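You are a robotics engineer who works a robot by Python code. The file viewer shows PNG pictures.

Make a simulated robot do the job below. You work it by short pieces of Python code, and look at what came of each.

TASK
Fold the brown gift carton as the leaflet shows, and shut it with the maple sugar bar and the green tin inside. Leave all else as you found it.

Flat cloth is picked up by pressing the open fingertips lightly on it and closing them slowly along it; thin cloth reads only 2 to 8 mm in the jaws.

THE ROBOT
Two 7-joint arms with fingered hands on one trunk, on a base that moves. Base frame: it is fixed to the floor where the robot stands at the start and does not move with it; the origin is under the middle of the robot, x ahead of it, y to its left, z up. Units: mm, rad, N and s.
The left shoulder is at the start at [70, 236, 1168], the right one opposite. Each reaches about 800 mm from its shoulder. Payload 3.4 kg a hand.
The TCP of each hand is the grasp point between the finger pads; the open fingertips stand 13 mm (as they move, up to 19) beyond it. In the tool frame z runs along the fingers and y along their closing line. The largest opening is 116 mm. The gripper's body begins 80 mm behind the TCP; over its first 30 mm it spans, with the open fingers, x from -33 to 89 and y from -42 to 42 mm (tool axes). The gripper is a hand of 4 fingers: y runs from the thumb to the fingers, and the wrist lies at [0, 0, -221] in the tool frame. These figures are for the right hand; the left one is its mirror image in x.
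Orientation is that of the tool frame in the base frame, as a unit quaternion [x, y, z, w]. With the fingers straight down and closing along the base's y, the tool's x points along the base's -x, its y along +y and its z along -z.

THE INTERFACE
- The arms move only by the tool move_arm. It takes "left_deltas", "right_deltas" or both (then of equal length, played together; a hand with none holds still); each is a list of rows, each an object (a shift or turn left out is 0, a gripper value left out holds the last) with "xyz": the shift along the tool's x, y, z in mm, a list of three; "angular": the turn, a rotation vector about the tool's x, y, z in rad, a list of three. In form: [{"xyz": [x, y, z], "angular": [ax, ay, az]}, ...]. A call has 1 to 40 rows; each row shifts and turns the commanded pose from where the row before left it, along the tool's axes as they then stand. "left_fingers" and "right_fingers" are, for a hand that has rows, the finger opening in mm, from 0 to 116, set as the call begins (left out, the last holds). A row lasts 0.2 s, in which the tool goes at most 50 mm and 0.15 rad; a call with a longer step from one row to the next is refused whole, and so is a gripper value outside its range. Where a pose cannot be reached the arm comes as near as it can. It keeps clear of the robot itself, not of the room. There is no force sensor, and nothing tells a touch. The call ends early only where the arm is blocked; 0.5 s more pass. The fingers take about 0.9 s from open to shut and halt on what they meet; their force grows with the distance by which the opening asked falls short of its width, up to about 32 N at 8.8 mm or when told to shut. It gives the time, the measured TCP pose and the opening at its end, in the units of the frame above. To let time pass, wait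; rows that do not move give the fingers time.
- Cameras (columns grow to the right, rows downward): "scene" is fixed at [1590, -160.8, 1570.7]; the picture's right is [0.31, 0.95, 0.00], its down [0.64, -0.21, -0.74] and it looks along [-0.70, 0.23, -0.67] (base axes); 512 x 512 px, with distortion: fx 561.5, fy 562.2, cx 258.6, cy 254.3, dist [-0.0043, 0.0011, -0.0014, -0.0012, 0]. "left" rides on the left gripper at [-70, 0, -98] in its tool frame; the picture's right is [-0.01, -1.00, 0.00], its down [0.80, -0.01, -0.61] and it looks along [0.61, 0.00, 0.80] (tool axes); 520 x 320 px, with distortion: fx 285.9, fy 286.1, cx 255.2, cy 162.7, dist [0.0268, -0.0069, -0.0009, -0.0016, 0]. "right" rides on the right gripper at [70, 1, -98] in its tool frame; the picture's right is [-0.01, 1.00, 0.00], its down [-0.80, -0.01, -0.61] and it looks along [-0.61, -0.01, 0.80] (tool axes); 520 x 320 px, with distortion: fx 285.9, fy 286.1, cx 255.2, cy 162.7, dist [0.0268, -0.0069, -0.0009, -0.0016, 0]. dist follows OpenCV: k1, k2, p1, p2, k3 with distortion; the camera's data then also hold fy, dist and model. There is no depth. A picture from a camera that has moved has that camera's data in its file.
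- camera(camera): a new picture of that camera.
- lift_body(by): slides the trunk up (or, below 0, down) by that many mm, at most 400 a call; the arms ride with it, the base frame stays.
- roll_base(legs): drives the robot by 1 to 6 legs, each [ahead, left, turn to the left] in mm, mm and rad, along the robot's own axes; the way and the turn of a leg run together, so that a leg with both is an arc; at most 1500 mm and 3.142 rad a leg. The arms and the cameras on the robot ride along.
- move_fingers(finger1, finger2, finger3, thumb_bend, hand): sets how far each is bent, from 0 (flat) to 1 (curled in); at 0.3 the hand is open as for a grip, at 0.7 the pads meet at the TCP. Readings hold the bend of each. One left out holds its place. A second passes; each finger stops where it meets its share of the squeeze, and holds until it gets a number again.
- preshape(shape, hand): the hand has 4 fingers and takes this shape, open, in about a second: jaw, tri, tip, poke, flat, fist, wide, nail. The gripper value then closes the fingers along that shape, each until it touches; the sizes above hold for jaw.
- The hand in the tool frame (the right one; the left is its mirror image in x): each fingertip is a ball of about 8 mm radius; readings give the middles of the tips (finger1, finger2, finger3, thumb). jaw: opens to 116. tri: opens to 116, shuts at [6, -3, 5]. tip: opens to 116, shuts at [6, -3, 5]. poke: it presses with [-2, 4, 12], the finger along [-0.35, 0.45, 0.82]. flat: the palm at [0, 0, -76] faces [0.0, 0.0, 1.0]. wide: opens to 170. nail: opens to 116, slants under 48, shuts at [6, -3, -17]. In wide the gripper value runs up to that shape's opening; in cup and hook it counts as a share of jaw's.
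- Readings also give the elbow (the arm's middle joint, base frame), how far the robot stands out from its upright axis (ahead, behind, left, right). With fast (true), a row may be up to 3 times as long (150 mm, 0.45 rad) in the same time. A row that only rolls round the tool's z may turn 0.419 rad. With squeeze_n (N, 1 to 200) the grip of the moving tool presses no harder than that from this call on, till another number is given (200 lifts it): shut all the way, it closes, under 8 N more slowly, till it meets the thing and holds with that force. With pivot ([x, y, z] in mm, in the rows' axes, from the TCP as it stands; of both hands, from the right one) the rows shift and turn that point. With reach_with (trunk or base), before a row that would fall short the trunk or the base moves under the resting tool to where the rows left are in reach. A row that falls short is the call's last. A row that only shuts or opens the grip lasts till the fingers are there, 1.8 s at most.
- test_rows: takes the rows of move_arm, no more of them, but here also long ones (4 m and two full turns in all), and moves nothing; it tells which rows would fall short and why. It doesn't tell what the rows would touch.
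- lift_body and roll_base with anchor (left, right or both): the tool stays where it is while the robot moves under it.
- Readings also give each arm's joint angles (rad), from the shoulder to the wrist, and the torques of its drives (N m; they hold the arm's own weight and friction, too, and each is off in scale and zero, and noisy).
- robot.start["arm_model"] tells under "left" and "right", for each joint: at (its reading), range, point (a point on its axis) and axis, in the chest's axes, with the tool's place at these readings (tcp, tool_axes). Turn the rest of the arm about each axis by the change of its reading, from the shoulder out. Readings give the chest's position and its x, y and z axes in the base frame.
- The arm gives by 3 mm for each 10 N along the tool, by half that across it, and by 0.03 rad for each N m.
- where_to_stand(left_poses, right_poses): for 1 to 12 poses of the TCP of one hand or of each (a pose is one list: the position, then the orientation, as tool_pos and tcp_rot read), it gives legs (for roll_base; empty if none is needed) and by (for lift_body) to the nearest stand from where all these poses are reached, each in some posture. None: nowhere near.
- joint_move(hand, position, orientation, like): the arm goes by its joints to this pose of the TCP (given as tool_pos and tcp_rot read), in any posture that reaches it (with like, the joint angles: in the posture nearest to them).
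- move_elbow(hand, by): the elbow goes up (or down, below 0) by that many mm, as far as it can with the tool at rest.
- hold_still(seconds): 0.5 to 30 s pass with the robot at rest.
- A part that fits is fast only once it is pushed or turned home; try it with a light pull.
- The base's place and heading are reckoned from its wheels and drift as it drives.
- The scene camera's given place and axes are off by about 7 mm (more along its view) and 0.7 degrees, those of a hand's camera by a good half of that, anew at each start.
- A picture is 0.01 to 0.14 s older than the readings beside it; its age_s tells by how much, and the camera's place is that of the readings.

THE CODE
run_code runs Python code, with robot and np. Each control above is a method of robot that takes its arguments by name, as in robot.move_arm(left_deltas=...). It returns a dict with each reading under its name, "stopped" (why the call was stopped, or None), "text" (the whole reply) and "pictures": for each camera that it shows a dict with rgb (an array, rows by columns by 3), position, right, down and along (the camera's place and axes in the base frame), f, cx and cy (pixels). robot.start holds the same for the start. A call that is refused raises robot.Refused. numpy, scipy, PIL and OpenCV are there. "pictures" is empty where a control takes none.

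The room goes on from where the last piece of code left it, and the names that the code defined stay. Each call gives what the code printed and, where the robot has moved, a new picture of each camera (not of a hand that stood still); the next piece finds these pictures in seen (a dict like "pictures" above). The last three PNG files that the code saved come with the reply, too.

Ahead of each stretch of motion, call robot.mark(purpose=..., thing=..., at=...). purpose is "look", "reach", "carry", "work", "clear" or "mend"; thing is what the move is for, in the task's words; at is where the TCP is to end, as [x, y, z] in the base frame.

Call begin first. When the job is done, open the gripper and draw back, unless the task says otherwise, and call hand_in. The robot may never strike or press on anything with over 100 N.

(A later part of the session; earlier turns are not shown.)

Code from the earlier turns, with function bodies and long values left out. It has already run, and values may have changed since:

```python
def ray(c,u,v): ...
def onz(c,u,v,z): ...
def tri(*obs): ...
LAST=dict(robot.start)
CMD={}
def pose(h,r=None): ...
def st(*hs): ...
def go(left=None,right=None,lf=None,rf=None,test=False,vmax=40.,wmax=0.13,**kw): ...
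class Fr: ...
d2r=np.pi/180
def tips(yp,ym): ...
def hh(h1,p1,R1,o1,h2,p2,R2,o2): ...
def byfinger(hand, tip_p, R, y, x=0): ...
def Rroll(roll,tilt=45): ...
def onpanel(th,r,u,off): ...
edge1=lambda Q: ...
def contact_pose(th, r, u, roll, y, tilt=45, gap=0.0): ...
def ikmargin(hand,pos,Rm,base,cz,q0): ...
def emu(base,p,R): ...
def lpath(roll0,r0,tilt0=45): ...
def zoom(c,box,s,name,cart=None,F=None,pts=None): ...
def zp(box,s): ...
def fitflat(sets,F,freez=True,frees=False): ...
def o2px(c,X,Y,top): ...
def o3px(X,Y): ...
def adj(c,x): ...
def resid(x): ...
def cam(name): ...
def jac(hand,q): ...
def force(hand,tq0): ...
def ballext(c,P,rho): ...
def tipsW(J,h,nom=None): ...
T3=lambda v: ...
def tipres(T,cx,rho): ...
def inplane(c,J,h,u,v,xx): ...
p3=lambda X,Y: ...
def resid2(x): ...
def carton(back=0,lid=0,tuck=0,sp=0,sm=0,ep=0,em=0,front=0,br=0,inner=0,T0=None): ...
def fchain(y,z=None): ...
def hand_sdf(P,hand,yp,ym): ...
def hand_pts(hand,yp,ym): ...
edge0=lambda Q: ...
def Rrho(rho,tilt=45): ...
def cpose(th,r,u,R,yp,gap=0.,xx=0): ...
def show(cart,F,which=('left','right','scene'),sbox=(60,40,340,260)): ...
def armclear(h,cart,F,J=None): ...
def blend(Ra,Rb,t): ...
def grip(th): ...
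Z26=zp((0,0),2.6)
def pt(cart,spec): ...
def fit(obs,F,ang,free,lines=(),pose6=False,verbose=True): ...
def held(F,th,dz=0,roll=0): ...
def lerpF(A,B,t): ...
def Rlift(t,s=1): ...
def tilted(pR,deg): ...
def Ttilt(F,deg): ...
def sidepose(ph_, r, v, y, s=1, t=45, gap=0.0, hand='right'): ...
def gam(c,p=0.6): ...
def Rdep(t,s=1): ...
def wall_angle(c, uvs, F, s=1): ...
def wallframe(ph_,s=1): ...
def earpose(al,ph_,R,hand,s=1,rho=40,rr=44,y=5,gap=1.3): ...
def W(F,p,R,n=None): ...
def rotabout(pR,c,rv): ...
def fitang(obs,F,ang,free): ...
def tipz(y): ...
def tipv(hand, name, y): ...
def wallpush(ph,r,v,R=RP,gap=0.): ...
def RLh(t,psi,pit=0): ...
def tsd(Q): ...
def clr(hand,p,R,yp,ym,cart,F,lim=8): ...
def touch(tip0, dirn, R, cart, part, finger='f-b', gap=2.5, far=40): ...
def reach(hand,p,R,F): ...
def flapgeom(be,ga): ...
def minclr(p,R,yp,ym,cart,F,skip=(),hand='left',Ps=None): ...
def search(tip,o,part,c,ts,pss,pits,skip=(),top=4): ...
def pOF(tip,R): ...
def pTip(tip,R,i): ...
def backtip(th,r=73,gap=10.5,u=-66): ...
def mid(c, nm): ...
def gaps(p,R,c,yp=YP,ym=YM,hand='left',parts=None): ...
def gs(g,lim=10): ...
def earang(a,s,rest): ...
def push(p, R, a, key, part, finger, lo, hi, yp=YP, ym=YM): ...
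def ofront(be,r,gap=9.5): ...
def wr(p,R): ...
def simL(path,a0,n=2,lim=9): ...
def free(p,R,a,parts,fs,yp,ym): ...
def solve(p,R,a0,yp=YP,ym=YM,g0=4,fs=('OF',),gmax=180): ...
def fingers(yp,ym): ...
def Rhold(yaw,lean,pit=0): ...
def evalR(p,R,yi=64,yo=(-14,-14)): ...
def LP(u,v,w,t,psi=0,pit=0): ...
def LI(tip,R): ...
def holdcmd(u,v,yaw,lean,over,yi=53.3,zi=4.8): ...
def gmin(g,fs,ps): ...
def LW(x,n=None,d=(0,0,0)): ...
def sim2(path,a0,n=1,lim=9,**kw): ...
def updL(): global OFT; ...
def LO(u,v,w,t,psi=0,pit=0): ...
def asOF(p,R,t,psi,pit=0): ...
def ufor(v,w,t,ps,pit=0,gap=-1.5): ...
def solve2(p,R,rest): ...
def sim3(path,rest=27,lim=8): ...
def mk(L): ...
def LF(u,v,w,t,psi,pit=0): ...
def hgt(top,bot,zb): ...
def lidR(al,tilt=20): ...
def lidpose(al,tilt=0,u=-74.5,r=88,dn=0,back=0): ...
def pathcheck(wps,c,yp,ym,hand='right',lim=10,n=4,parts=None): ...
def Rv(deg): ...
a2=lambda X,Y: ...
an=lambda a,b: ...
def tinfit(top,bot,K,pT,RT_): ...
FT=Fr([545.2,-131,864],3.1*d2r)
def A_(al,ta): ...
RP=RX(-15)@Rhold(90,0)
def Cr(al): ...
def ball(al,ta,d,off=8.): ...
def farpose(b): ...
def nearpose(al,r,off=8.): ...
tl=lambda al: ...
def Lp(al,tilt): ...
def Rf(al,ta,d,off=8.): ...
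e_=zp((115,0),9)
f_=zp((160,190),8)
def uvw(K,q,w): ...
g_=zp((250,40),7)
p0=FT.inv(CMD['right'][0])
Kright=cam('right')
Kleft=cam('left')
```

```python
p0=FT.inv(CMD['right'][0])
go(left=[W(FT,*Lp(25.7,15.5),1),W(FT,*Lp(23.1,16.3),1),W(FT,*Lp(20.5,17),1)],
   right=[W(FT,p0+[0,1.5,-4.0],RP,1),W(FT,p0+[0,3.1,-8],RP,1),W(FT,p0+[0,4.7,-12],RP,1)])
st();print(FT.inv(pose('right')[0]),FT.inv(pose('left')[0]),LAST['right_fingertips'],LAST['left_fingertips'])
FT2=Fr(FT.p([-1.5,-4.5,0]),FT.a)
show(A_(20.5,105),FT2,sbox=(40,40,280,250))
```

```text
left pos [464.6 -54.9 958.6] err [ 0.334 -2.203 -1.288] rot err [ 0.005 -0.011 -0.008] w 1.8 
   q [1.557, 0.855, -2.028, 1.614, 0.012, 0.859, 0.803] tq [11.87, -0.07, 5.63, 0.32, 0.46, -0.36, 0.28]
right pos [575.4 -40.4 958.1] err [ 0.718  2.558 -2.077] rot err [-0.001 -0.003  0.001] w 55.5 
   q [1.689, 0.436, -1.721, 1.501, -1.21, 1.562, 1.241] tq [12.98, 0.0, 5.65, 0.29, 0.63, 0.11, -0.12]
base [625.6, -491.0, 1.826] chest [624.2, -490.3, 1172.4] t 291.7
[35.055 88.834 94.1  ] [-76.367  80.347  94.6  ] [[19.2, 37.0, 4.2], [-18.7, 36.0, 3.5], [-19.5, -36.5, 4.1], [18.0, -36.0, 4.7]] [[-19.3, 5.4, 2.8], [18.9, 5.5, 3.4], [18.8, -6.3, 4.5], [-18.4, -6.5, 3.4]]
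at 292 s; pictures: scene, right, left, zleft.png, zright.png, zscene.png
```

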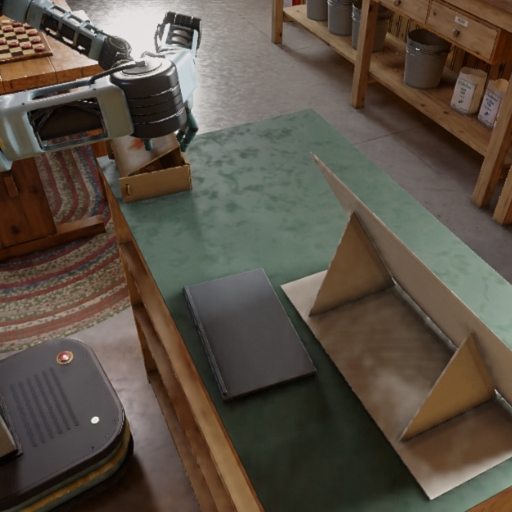

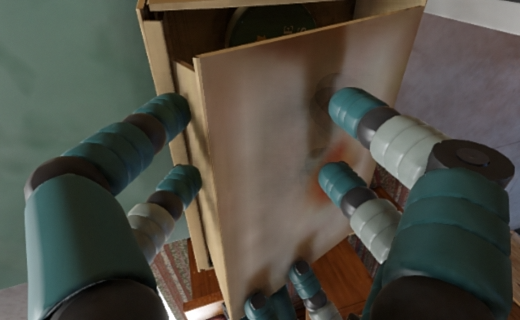

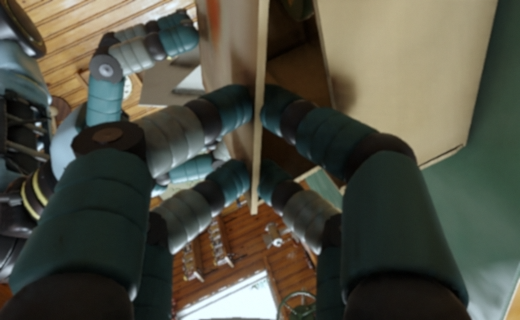

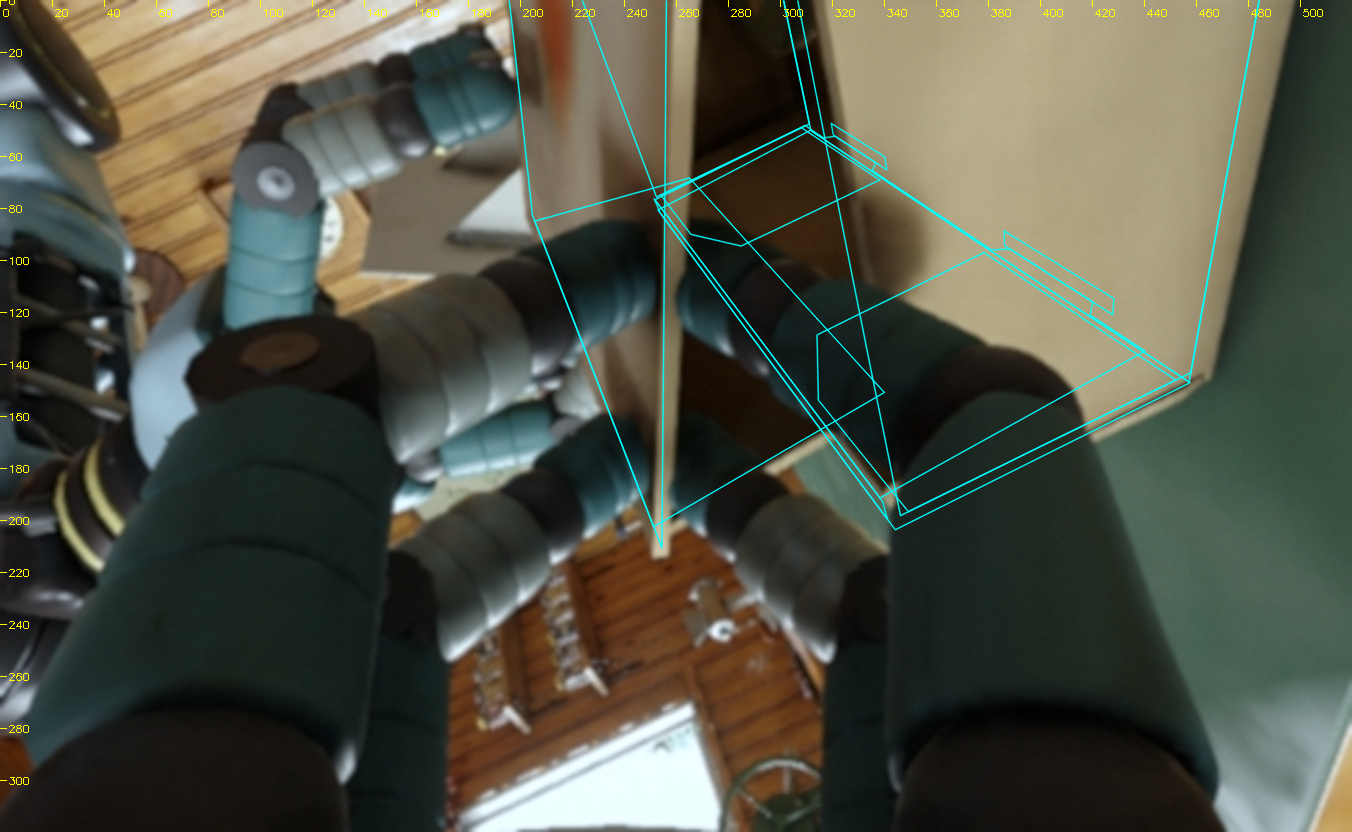

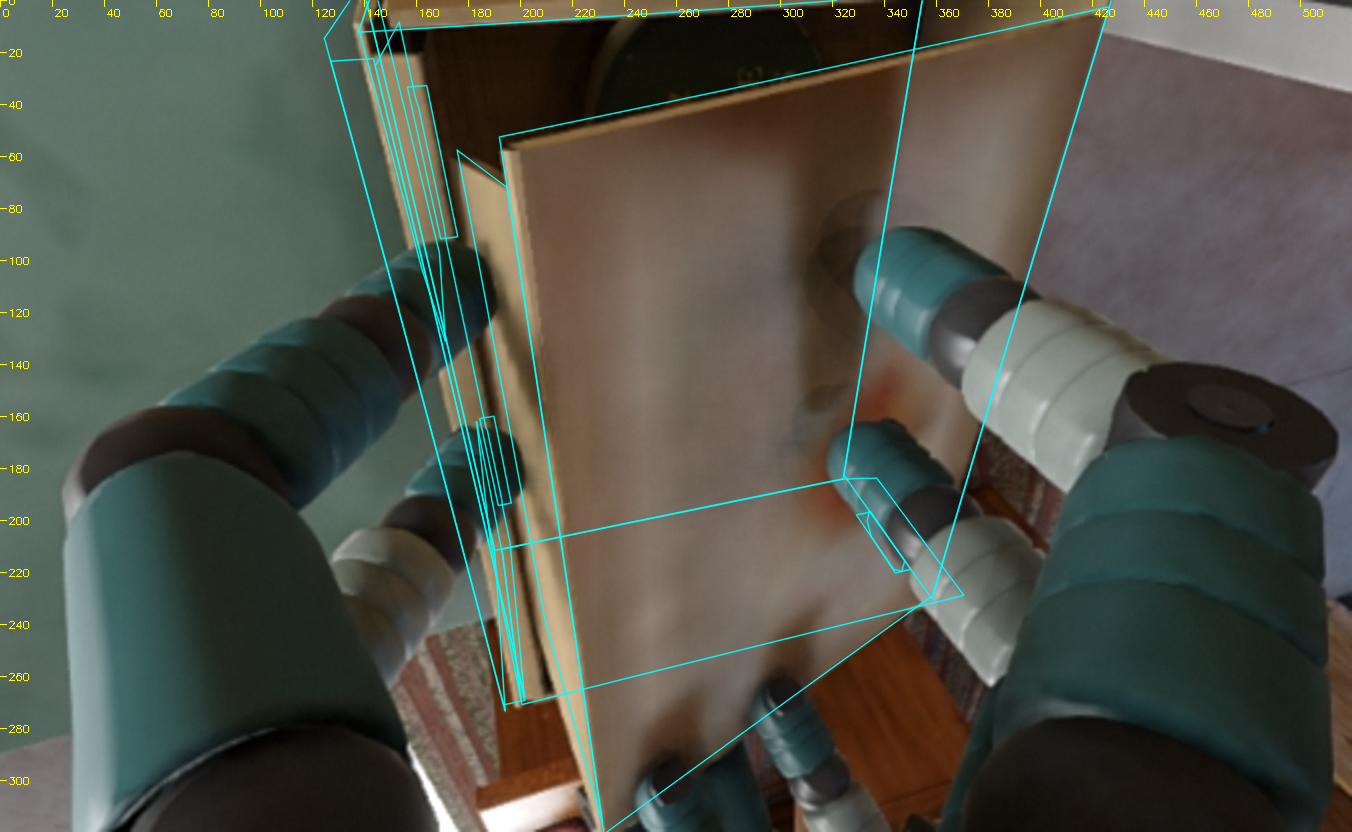

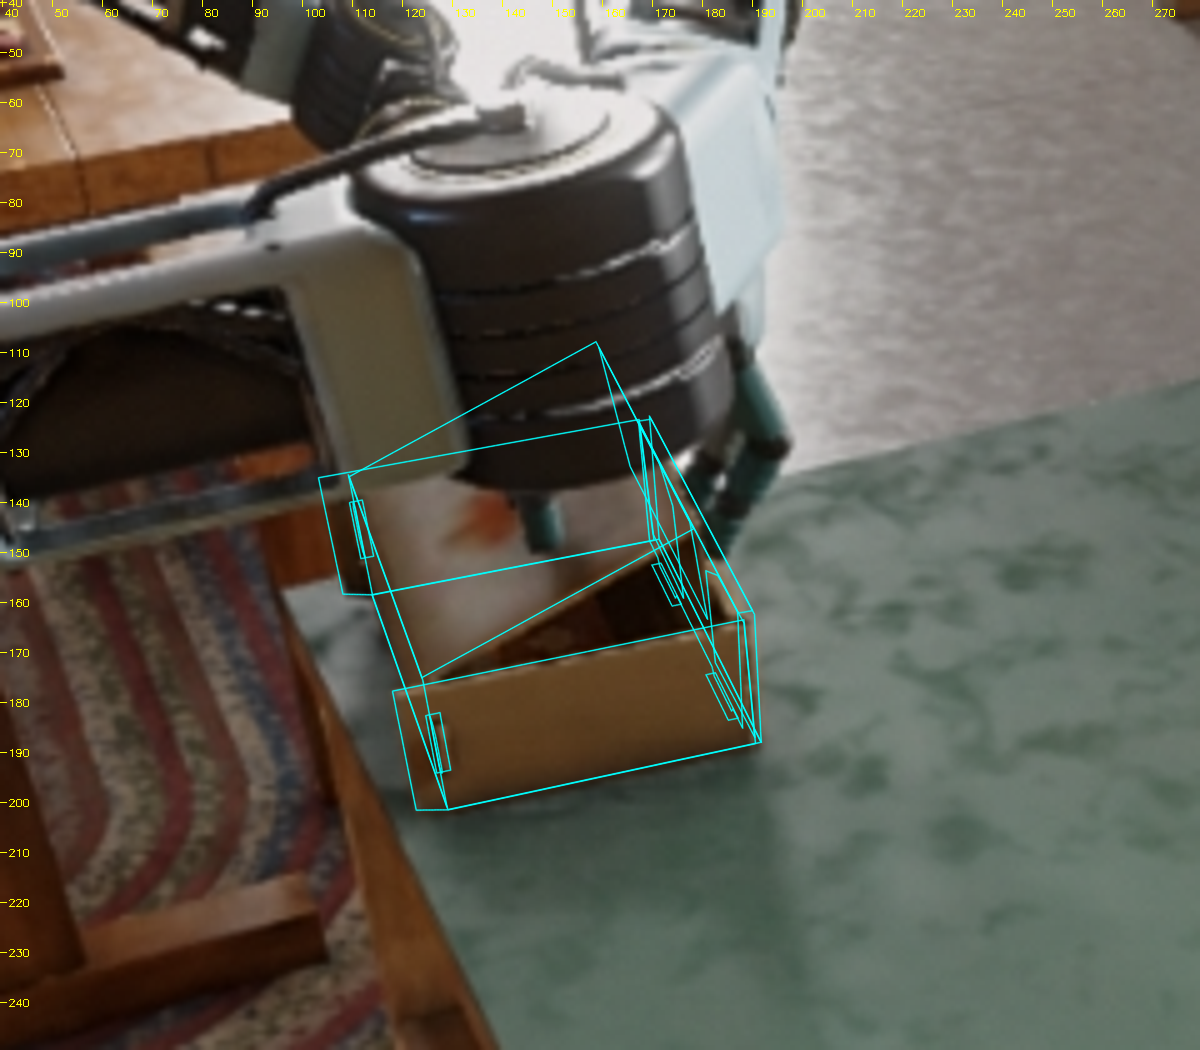

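```python
o,d=ray(Kright,*Z26(519,150));o2=FT.inv(o);d2=FT.R.T@d;print('lid outer corner',o2+d2*(78.5-o2[0])/d2[0],uvw(Kright,Z26(519,150),107))
print([np.round(FT.inv(t),1) for t in tipsW(LAST,'right')])
p0=FT.inv(CMD['right'][0])
go(right=[W(FT,p0+[0,6,0.5],RP,1),W(FT,p0+[0,16,2],RP,1),W(FT,p0+[0,25,2],RP,1)])
st();print([np.round(FT.inv(t),1) for t in tipsW(LAST,'right')],FT.inv(pose('left')[0]))
show(A_(20.5,99),FT2,sbox=(40,40,280,250))
```

```text
lid outer corner [ 78.5   108.657 104.635] [79.2, 108.8, 107.0]
[array([54.3, 52. , 99.7]), array([ 16.4,  53.1, 100. ]), array([ 15.6, 123. ,  80.6]), array([ 53.1, 122.4,  80.3])]
left pos [464.7 -54.8 958.7] err [ 0.434 -2.103 -1.188] rot err [ 0.004 -0.01  -0.009] w 1.8 
   q [1.557, 0.853, -2.028, 1.614, 0.012, 0.857, 0.803] tq [11.36, -0.02, 6.04, 0.51, 0.6, 0.0, 0.23]
right pos [571.7 -16.7 961.4] err [-1.63   1.294 -0.777] rot err [-0.003 -0.003  0.001] w 55.2 
   q [1.682, 0.394, -1.717, 1.372, -1.21, 1.595, 1.162] tq [14.62, 0.69, 5.34, -0.56, 0.01, 0.04, -0.03]
base [625.6, -491.0, 1.826] chest [624.0, -490.6, 1172.4] t 292.9
[array([ 51.9,  75.9, 103.1]), array([ 14. ,  77. , 103.4]), array([ 13.6, 145.3,  83.9]), array([ 52.1, 145.9,  82.9])] [-76.261  80.442  94.7  ]
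at 293 s; pictures: scene, right, zleft.png, zright.png, zscene.png
```

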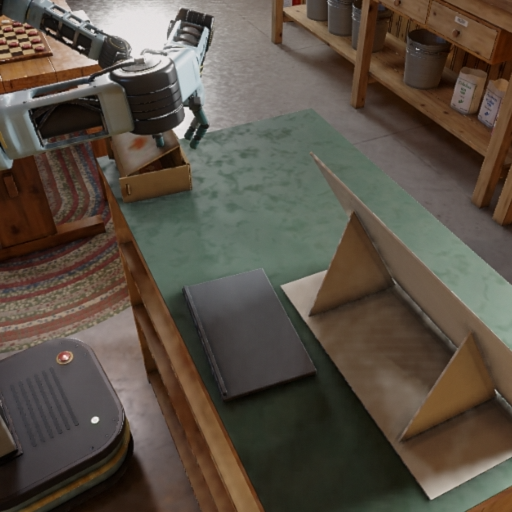

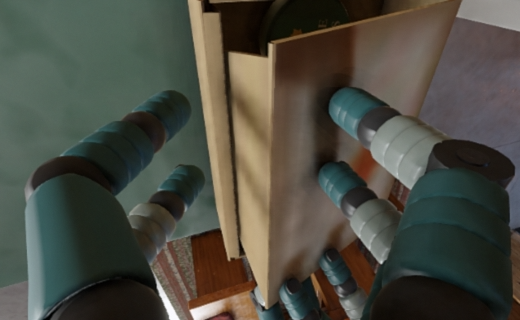

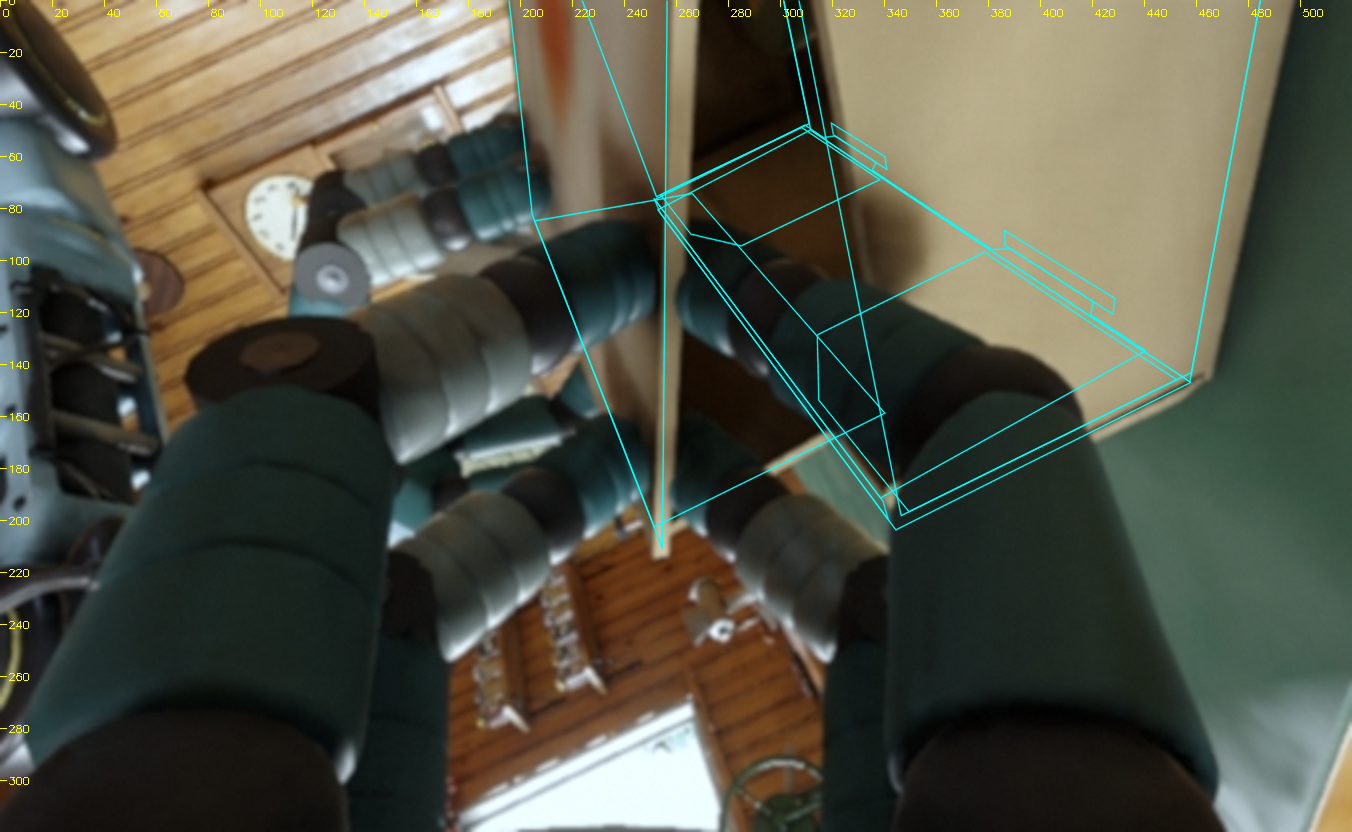

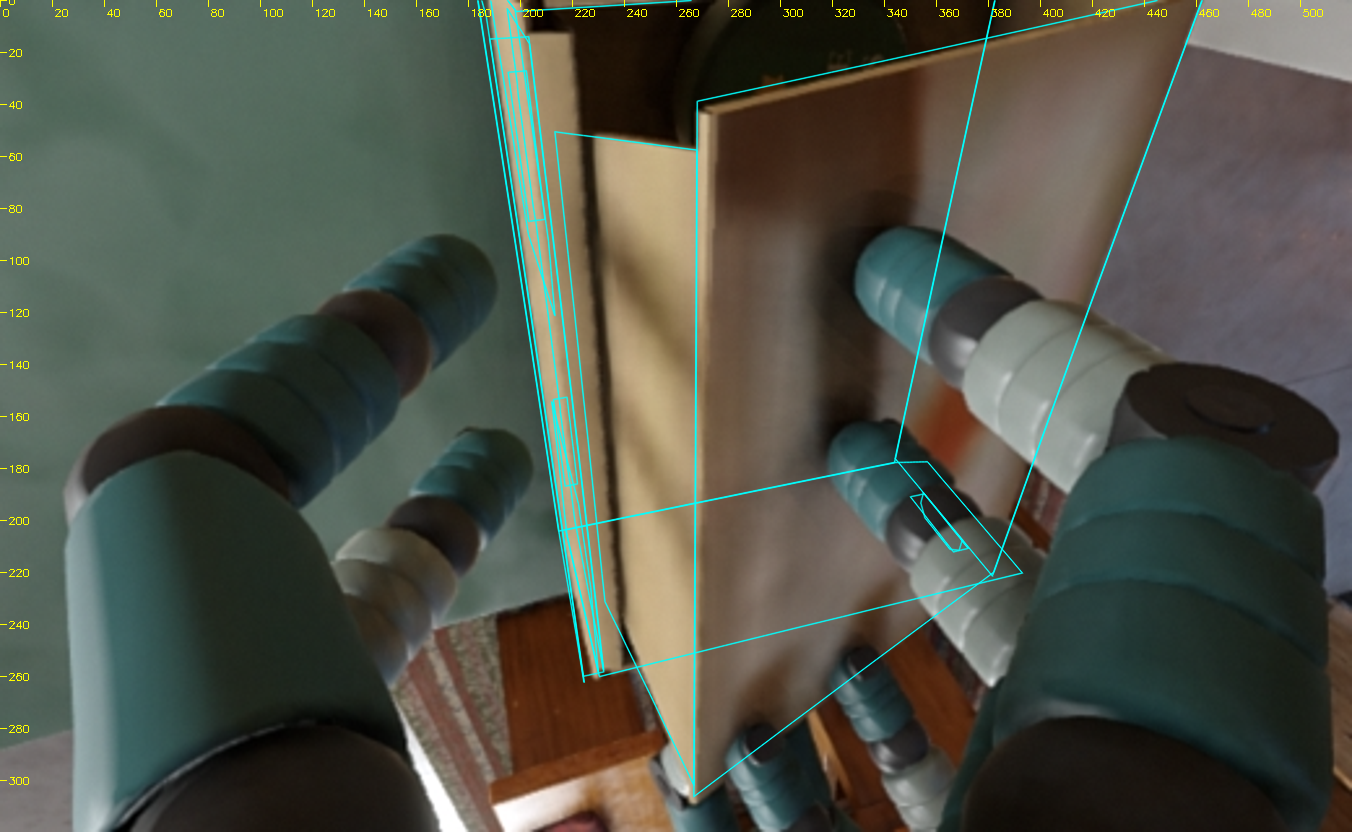

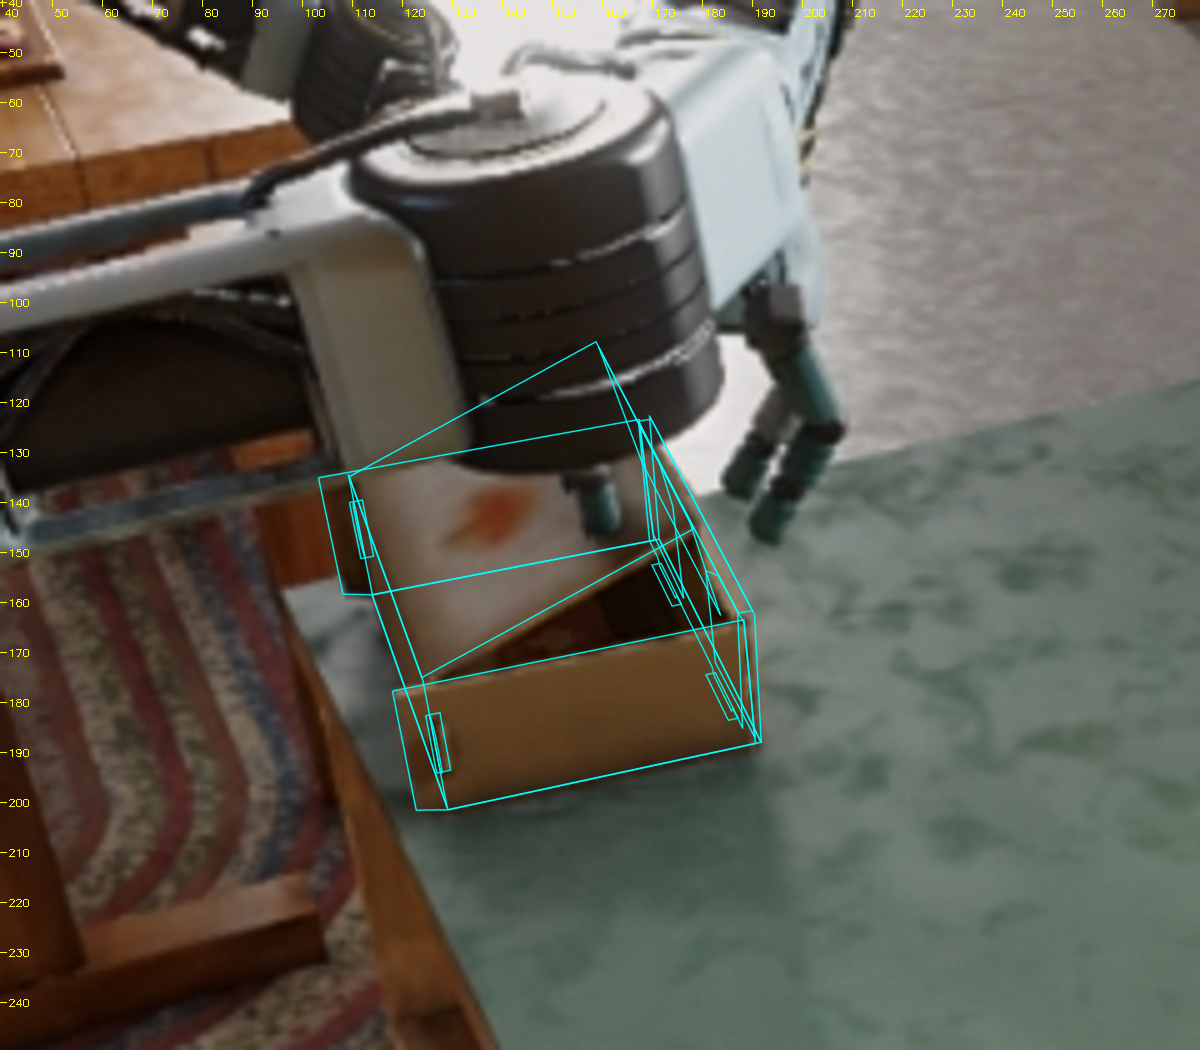

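```python
pL=FT.inv(CMD['left'][0]);RL=FT.R.T@CMD['left'][1];nL=np.array([0,-np.sin(20*d2r),np.cos(20*d2r)])
robot.mark(purpose='clear',thing='gift carton lid',at=[float(x) for x in FT.p(pL+[-60,0,8])])
go(left=[W(FT,pL+1.5*nL,RL,1)],lf=10)
print(LAST['left_width'],LAST['left_fingertips'])
go(left=[W(FT,pL+1.8*nL+[-10,0,0],RL,1),W(FT,pL+2.5*nL+[-28,0,0],RL,1),W(FT,pL+[-60,-2,10],RL,1)])
st();print([np.round(FT.inv(t),1) for t in tipsW(LAST,'right')],FT.inv(pose('left')[0]))
show(A_(20.5,101),FT2,sbox=(40,40,280,250))
```

```text
10.1 [[-19.6, 8.7, 3.3], [18.2, 10.2, 4.1], [19.1, -10.7, 4.5], [-20.2, -12.4, 2.6]]
left pos [407.1 -62.6 969.1] err [ 2.639 -4.661 -0.788] rot err [ 0.002 -0.002 -0.002] w 9.6 
   q [1.59, 0.956, -2.04, 1.562, -0.031, 1.005, 0.826] tq [10.63, -0.02, 6.08, 0.51, 0.7, 0.33, 0.1]
right pos [571.9 -16.5 961.8] err [-1.43   1.494 -0.377] rot err [-0.003 -0.003  0.001] w 55.1 
   q [1.684, 0.394, -1.716, 1.372, -1.208, 1.595, 1.161] tq [13.6, -0.1, 5.03, -0.97, -0.13, -0.05, -0.04]
base [625.6, -491.0, 1.826] chest [624.0, -490.7, 1172.4] t 295.3
[array([ 51.7,  76.8, 101.8]), array([ 13.7,  77. , 102.1]), array([ 13.8, 145.5,  84.3]), array([ 52.3, 146. ,  83.3])] [-134.199   75.768  105.1  ]
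at 295 s; pictures: scene, left, zleft.png, zright.png, zscene.png
```

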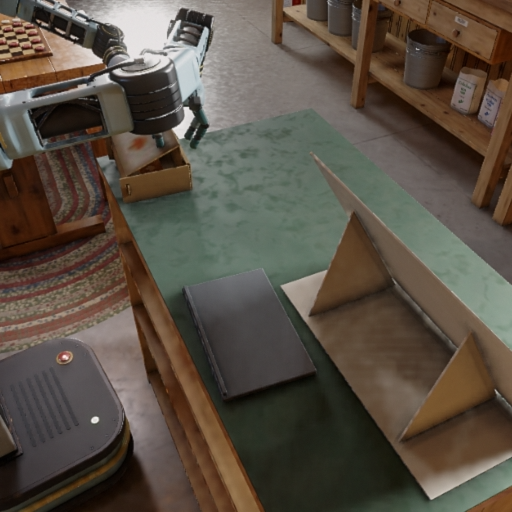

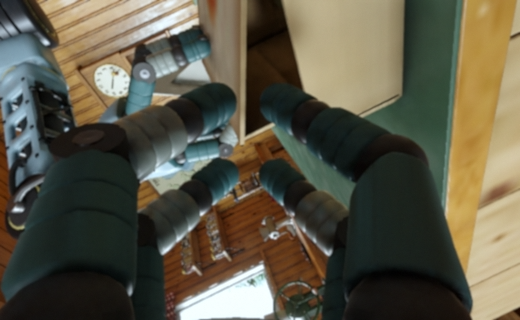

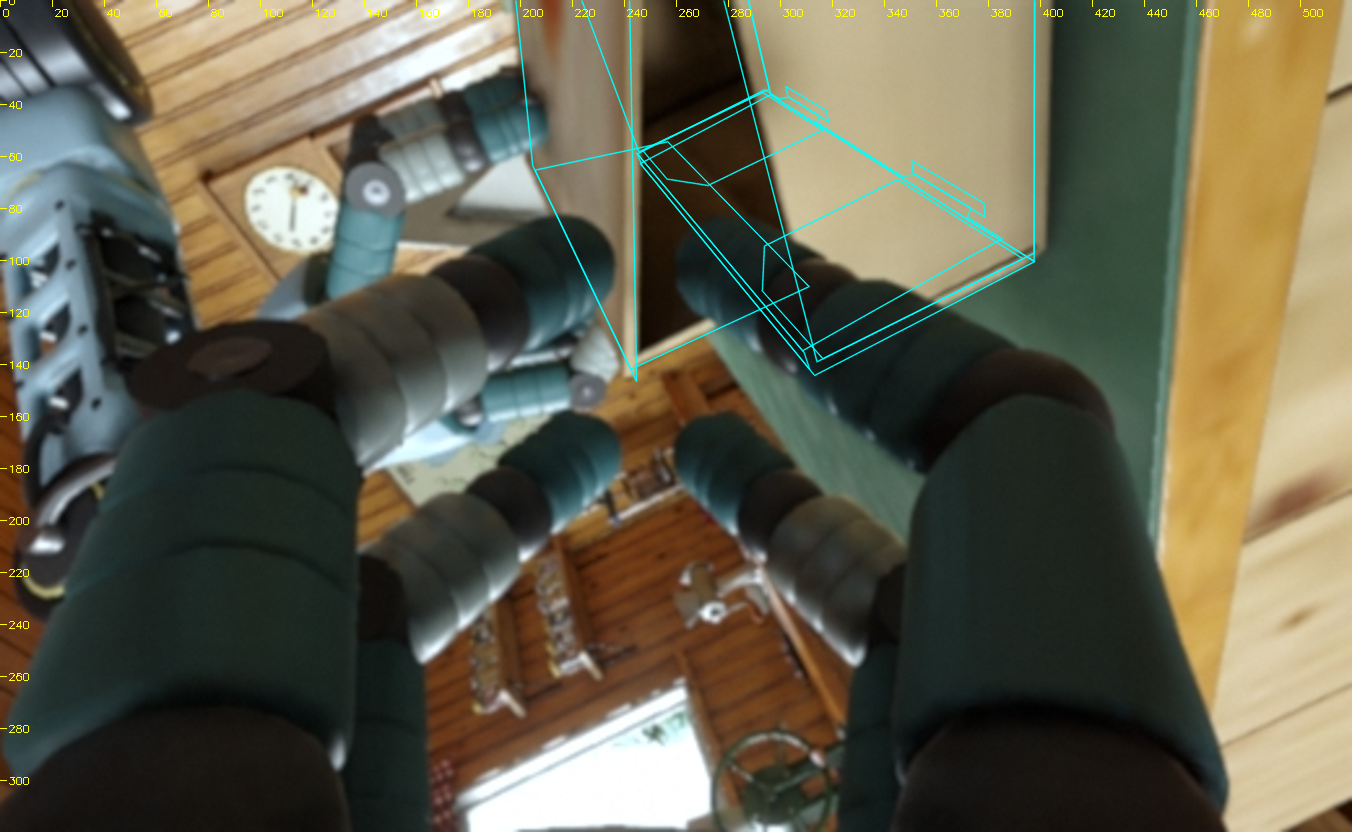

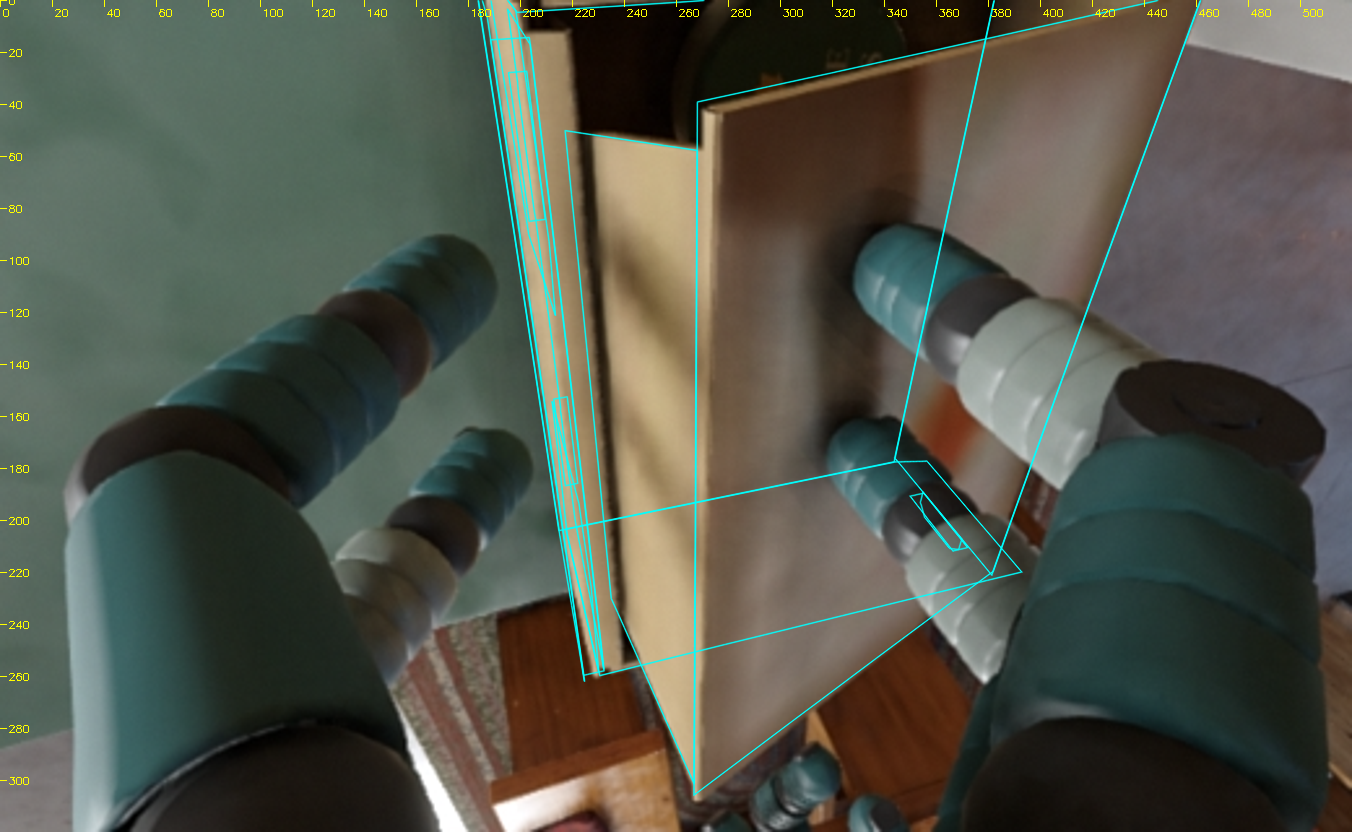

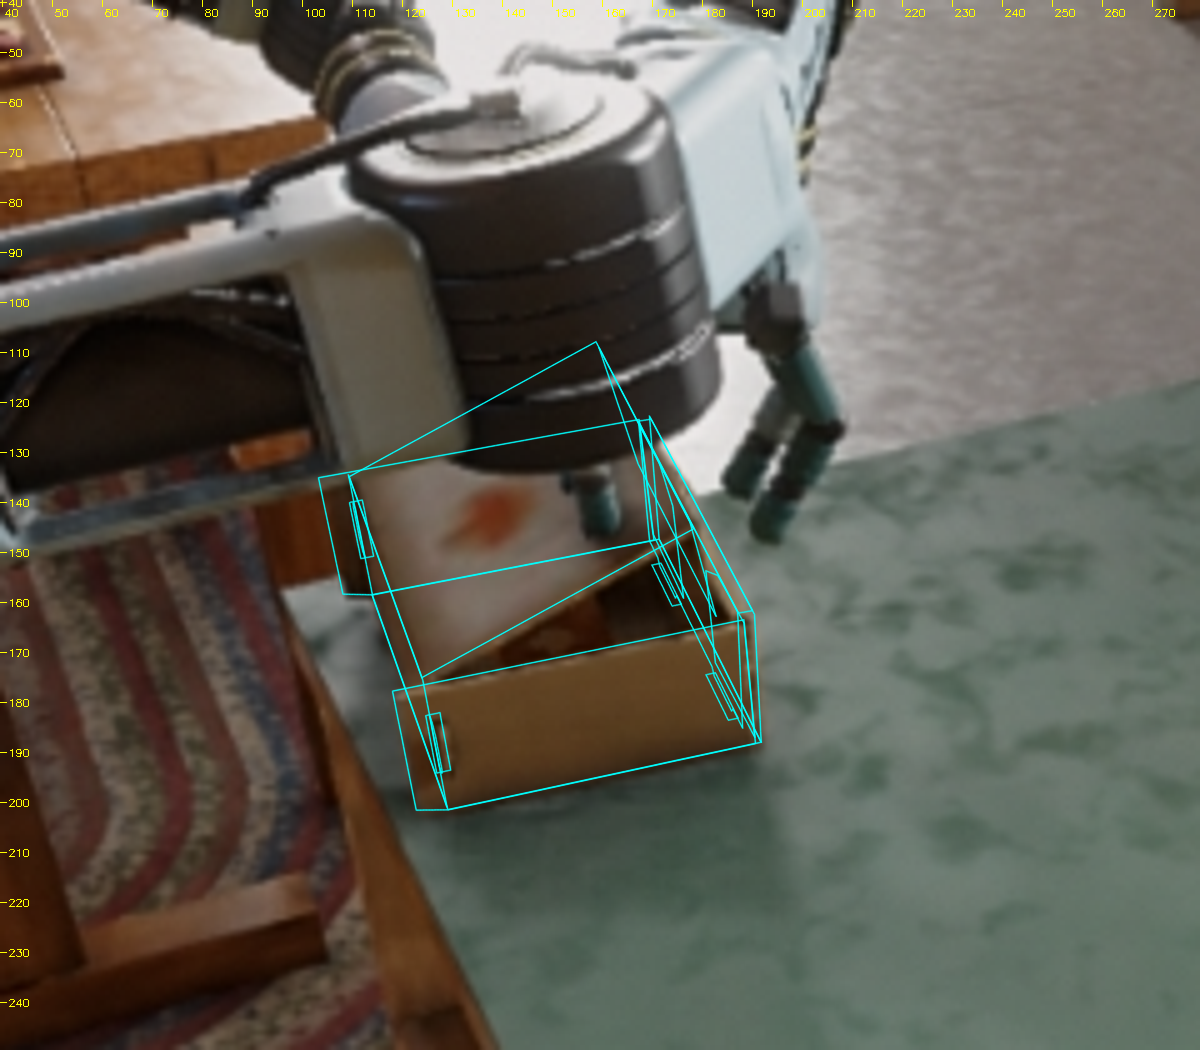

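```python
p0=FT.inv(CMD['right'][0]);tq0=np.array(LAST['right_joint torques'])
wR=[W(FT,p0+[0,dv,dw],RP,1) for dv,dw in((3.1,-7.2),(5.5,-14.7),(7.3,-22.3),(8.0,-26.5),(8.4,-30.1))]
robot.mark(purpose='work',thing='gift carton lid',at=[float(x) for x in wR[-1][0]])
go(right=wR)
st('right');print([np.round(FT.inv(t),1) for t in tipsW(LAST,'right')],force('right',tq0))
show(A_(0,90),FT2,sbox=(40,40,280,250))
```

```text
right pos [573.6  -7.9 932.6] err [0.724 1.706 0.523] rot err [-0.003 -0.001 -0.002] w 55.1 
   q [1.634, 0.377, -1.74, 1.323, -1.241, 1.557, 1.121] tq [13.91, 0.87, 4.9, -0.45, -0.17, -0.02, -0.02]
base [625.6, -491.0, 1.826] chest [623.8, -490.5, 1172.4] t 296.8
[array([53.9, 86.8, 74.2]), array([15.8, 85.5, 72.9]), array([ 16. , 154. ,  55.2]), array([ 54.5, 154.5,  54. ])] [-0.659 -0.241 -0.461]
at 297 s; pictures: scene, right, zleft.png, zright.png, zscene.png
```

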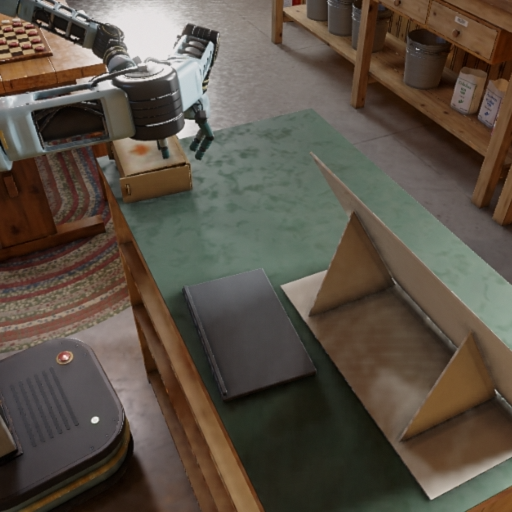

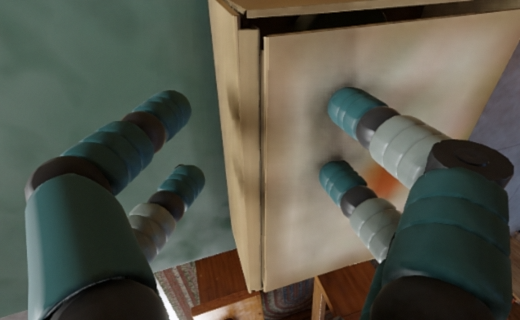

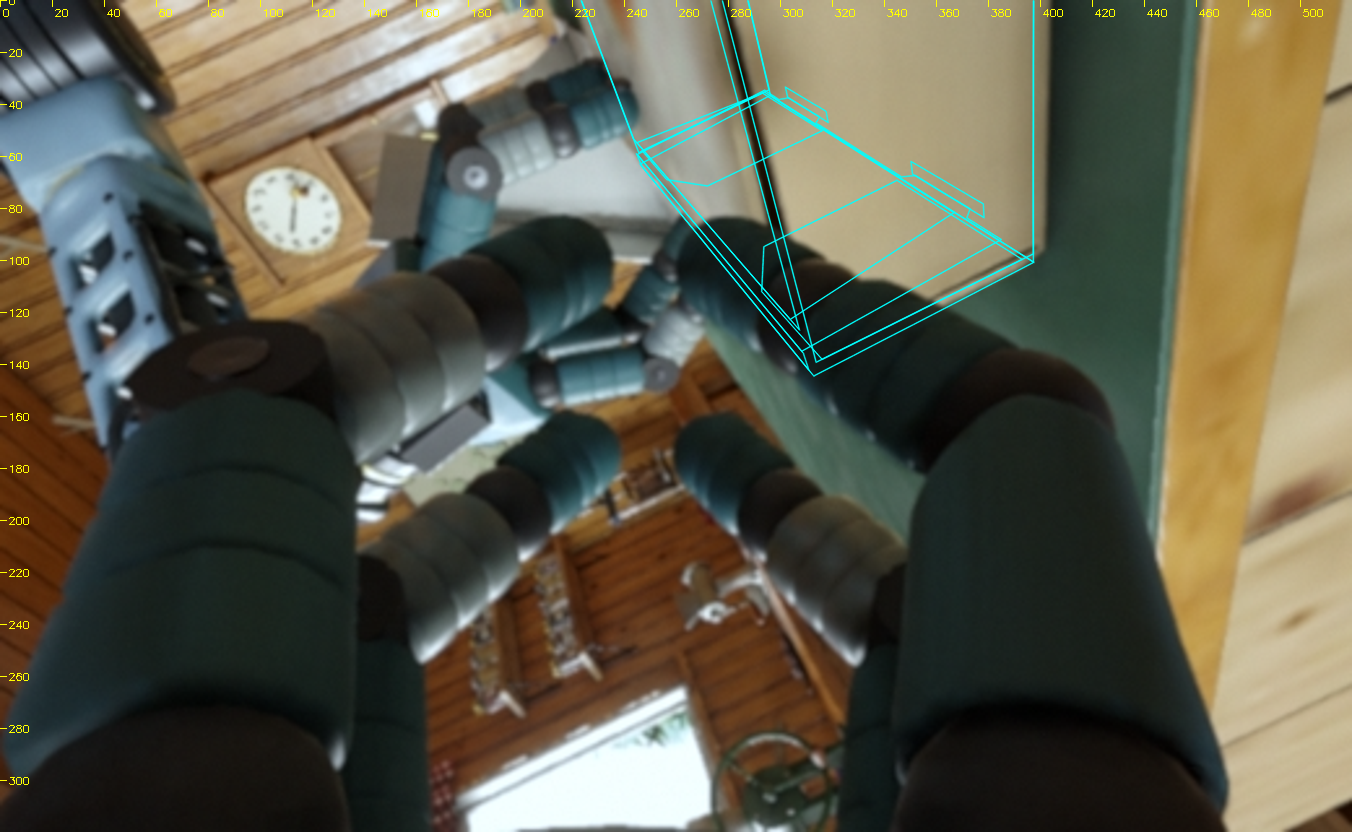

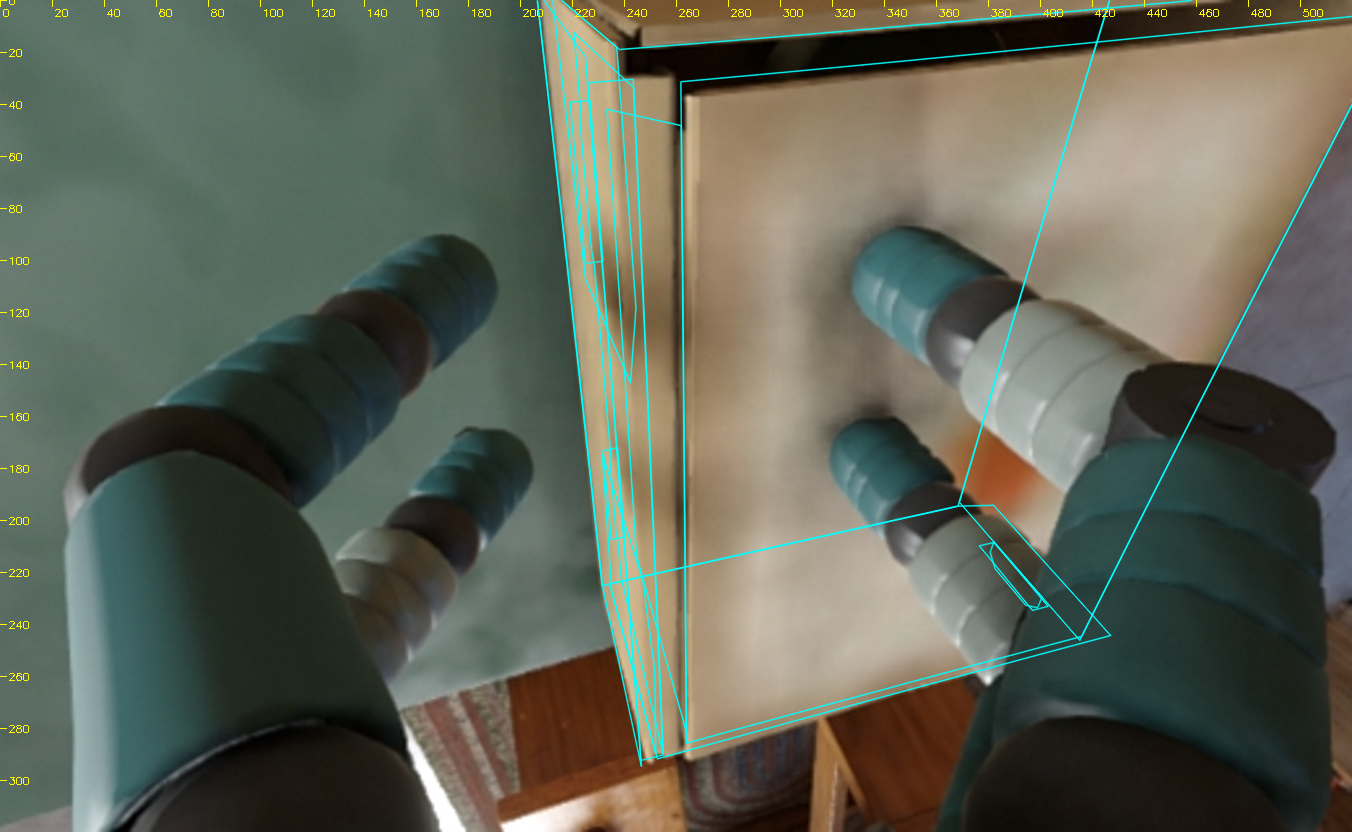

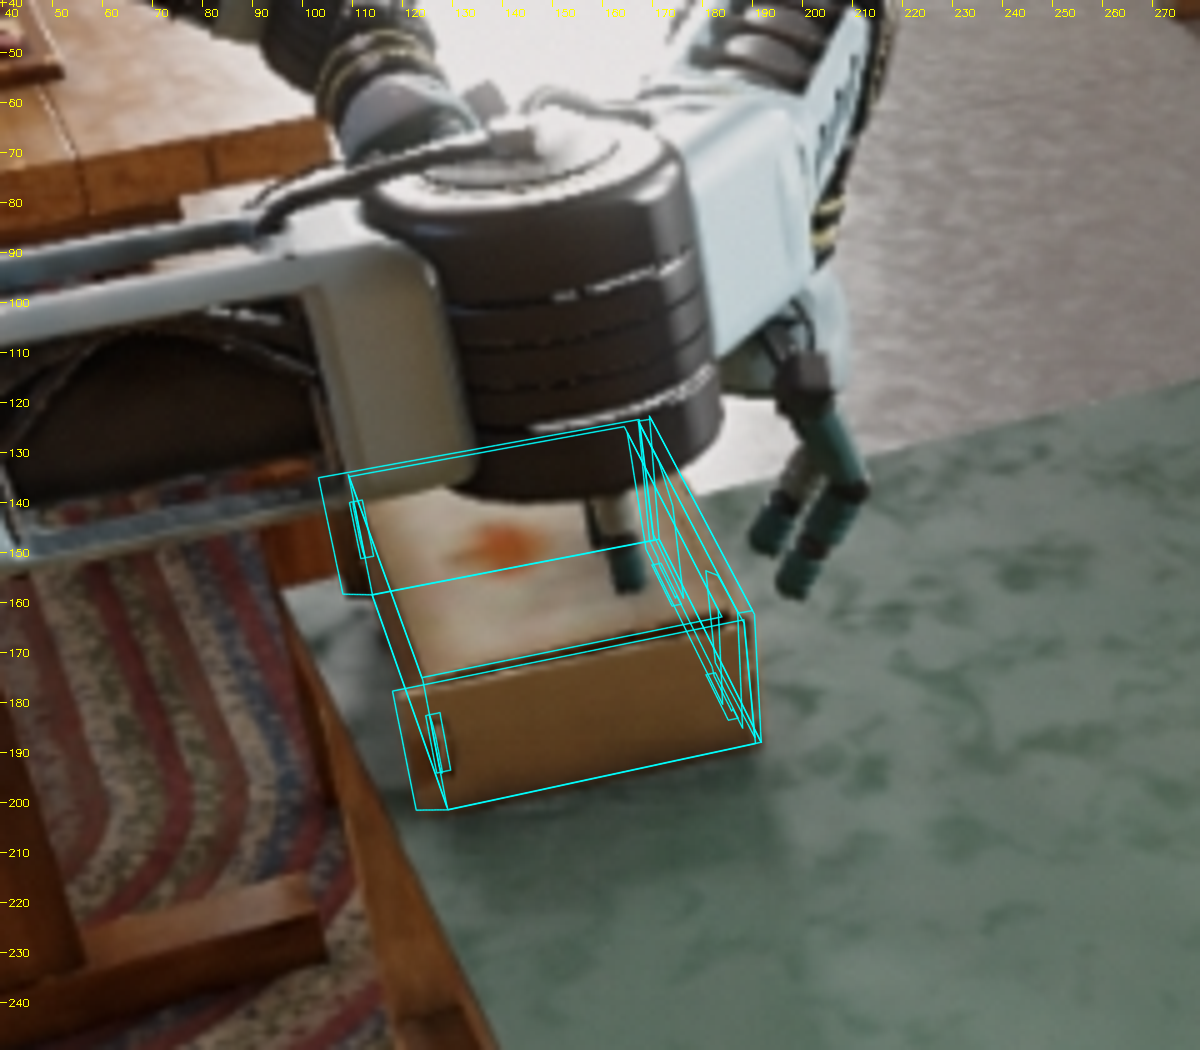

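```python
zoom(gam(Kleft,.75),(210,0,330,120),9,'zl2.png')
zoom(gam(Kright,.9),(215,0,315,70),10,'zr2.png')
zoom(gam(Kright,.9),(225,245,305,305),12,'zr3.png');
```

```text
at 297 s; pictures: zl2.png, zr2.png, zr3.png
```

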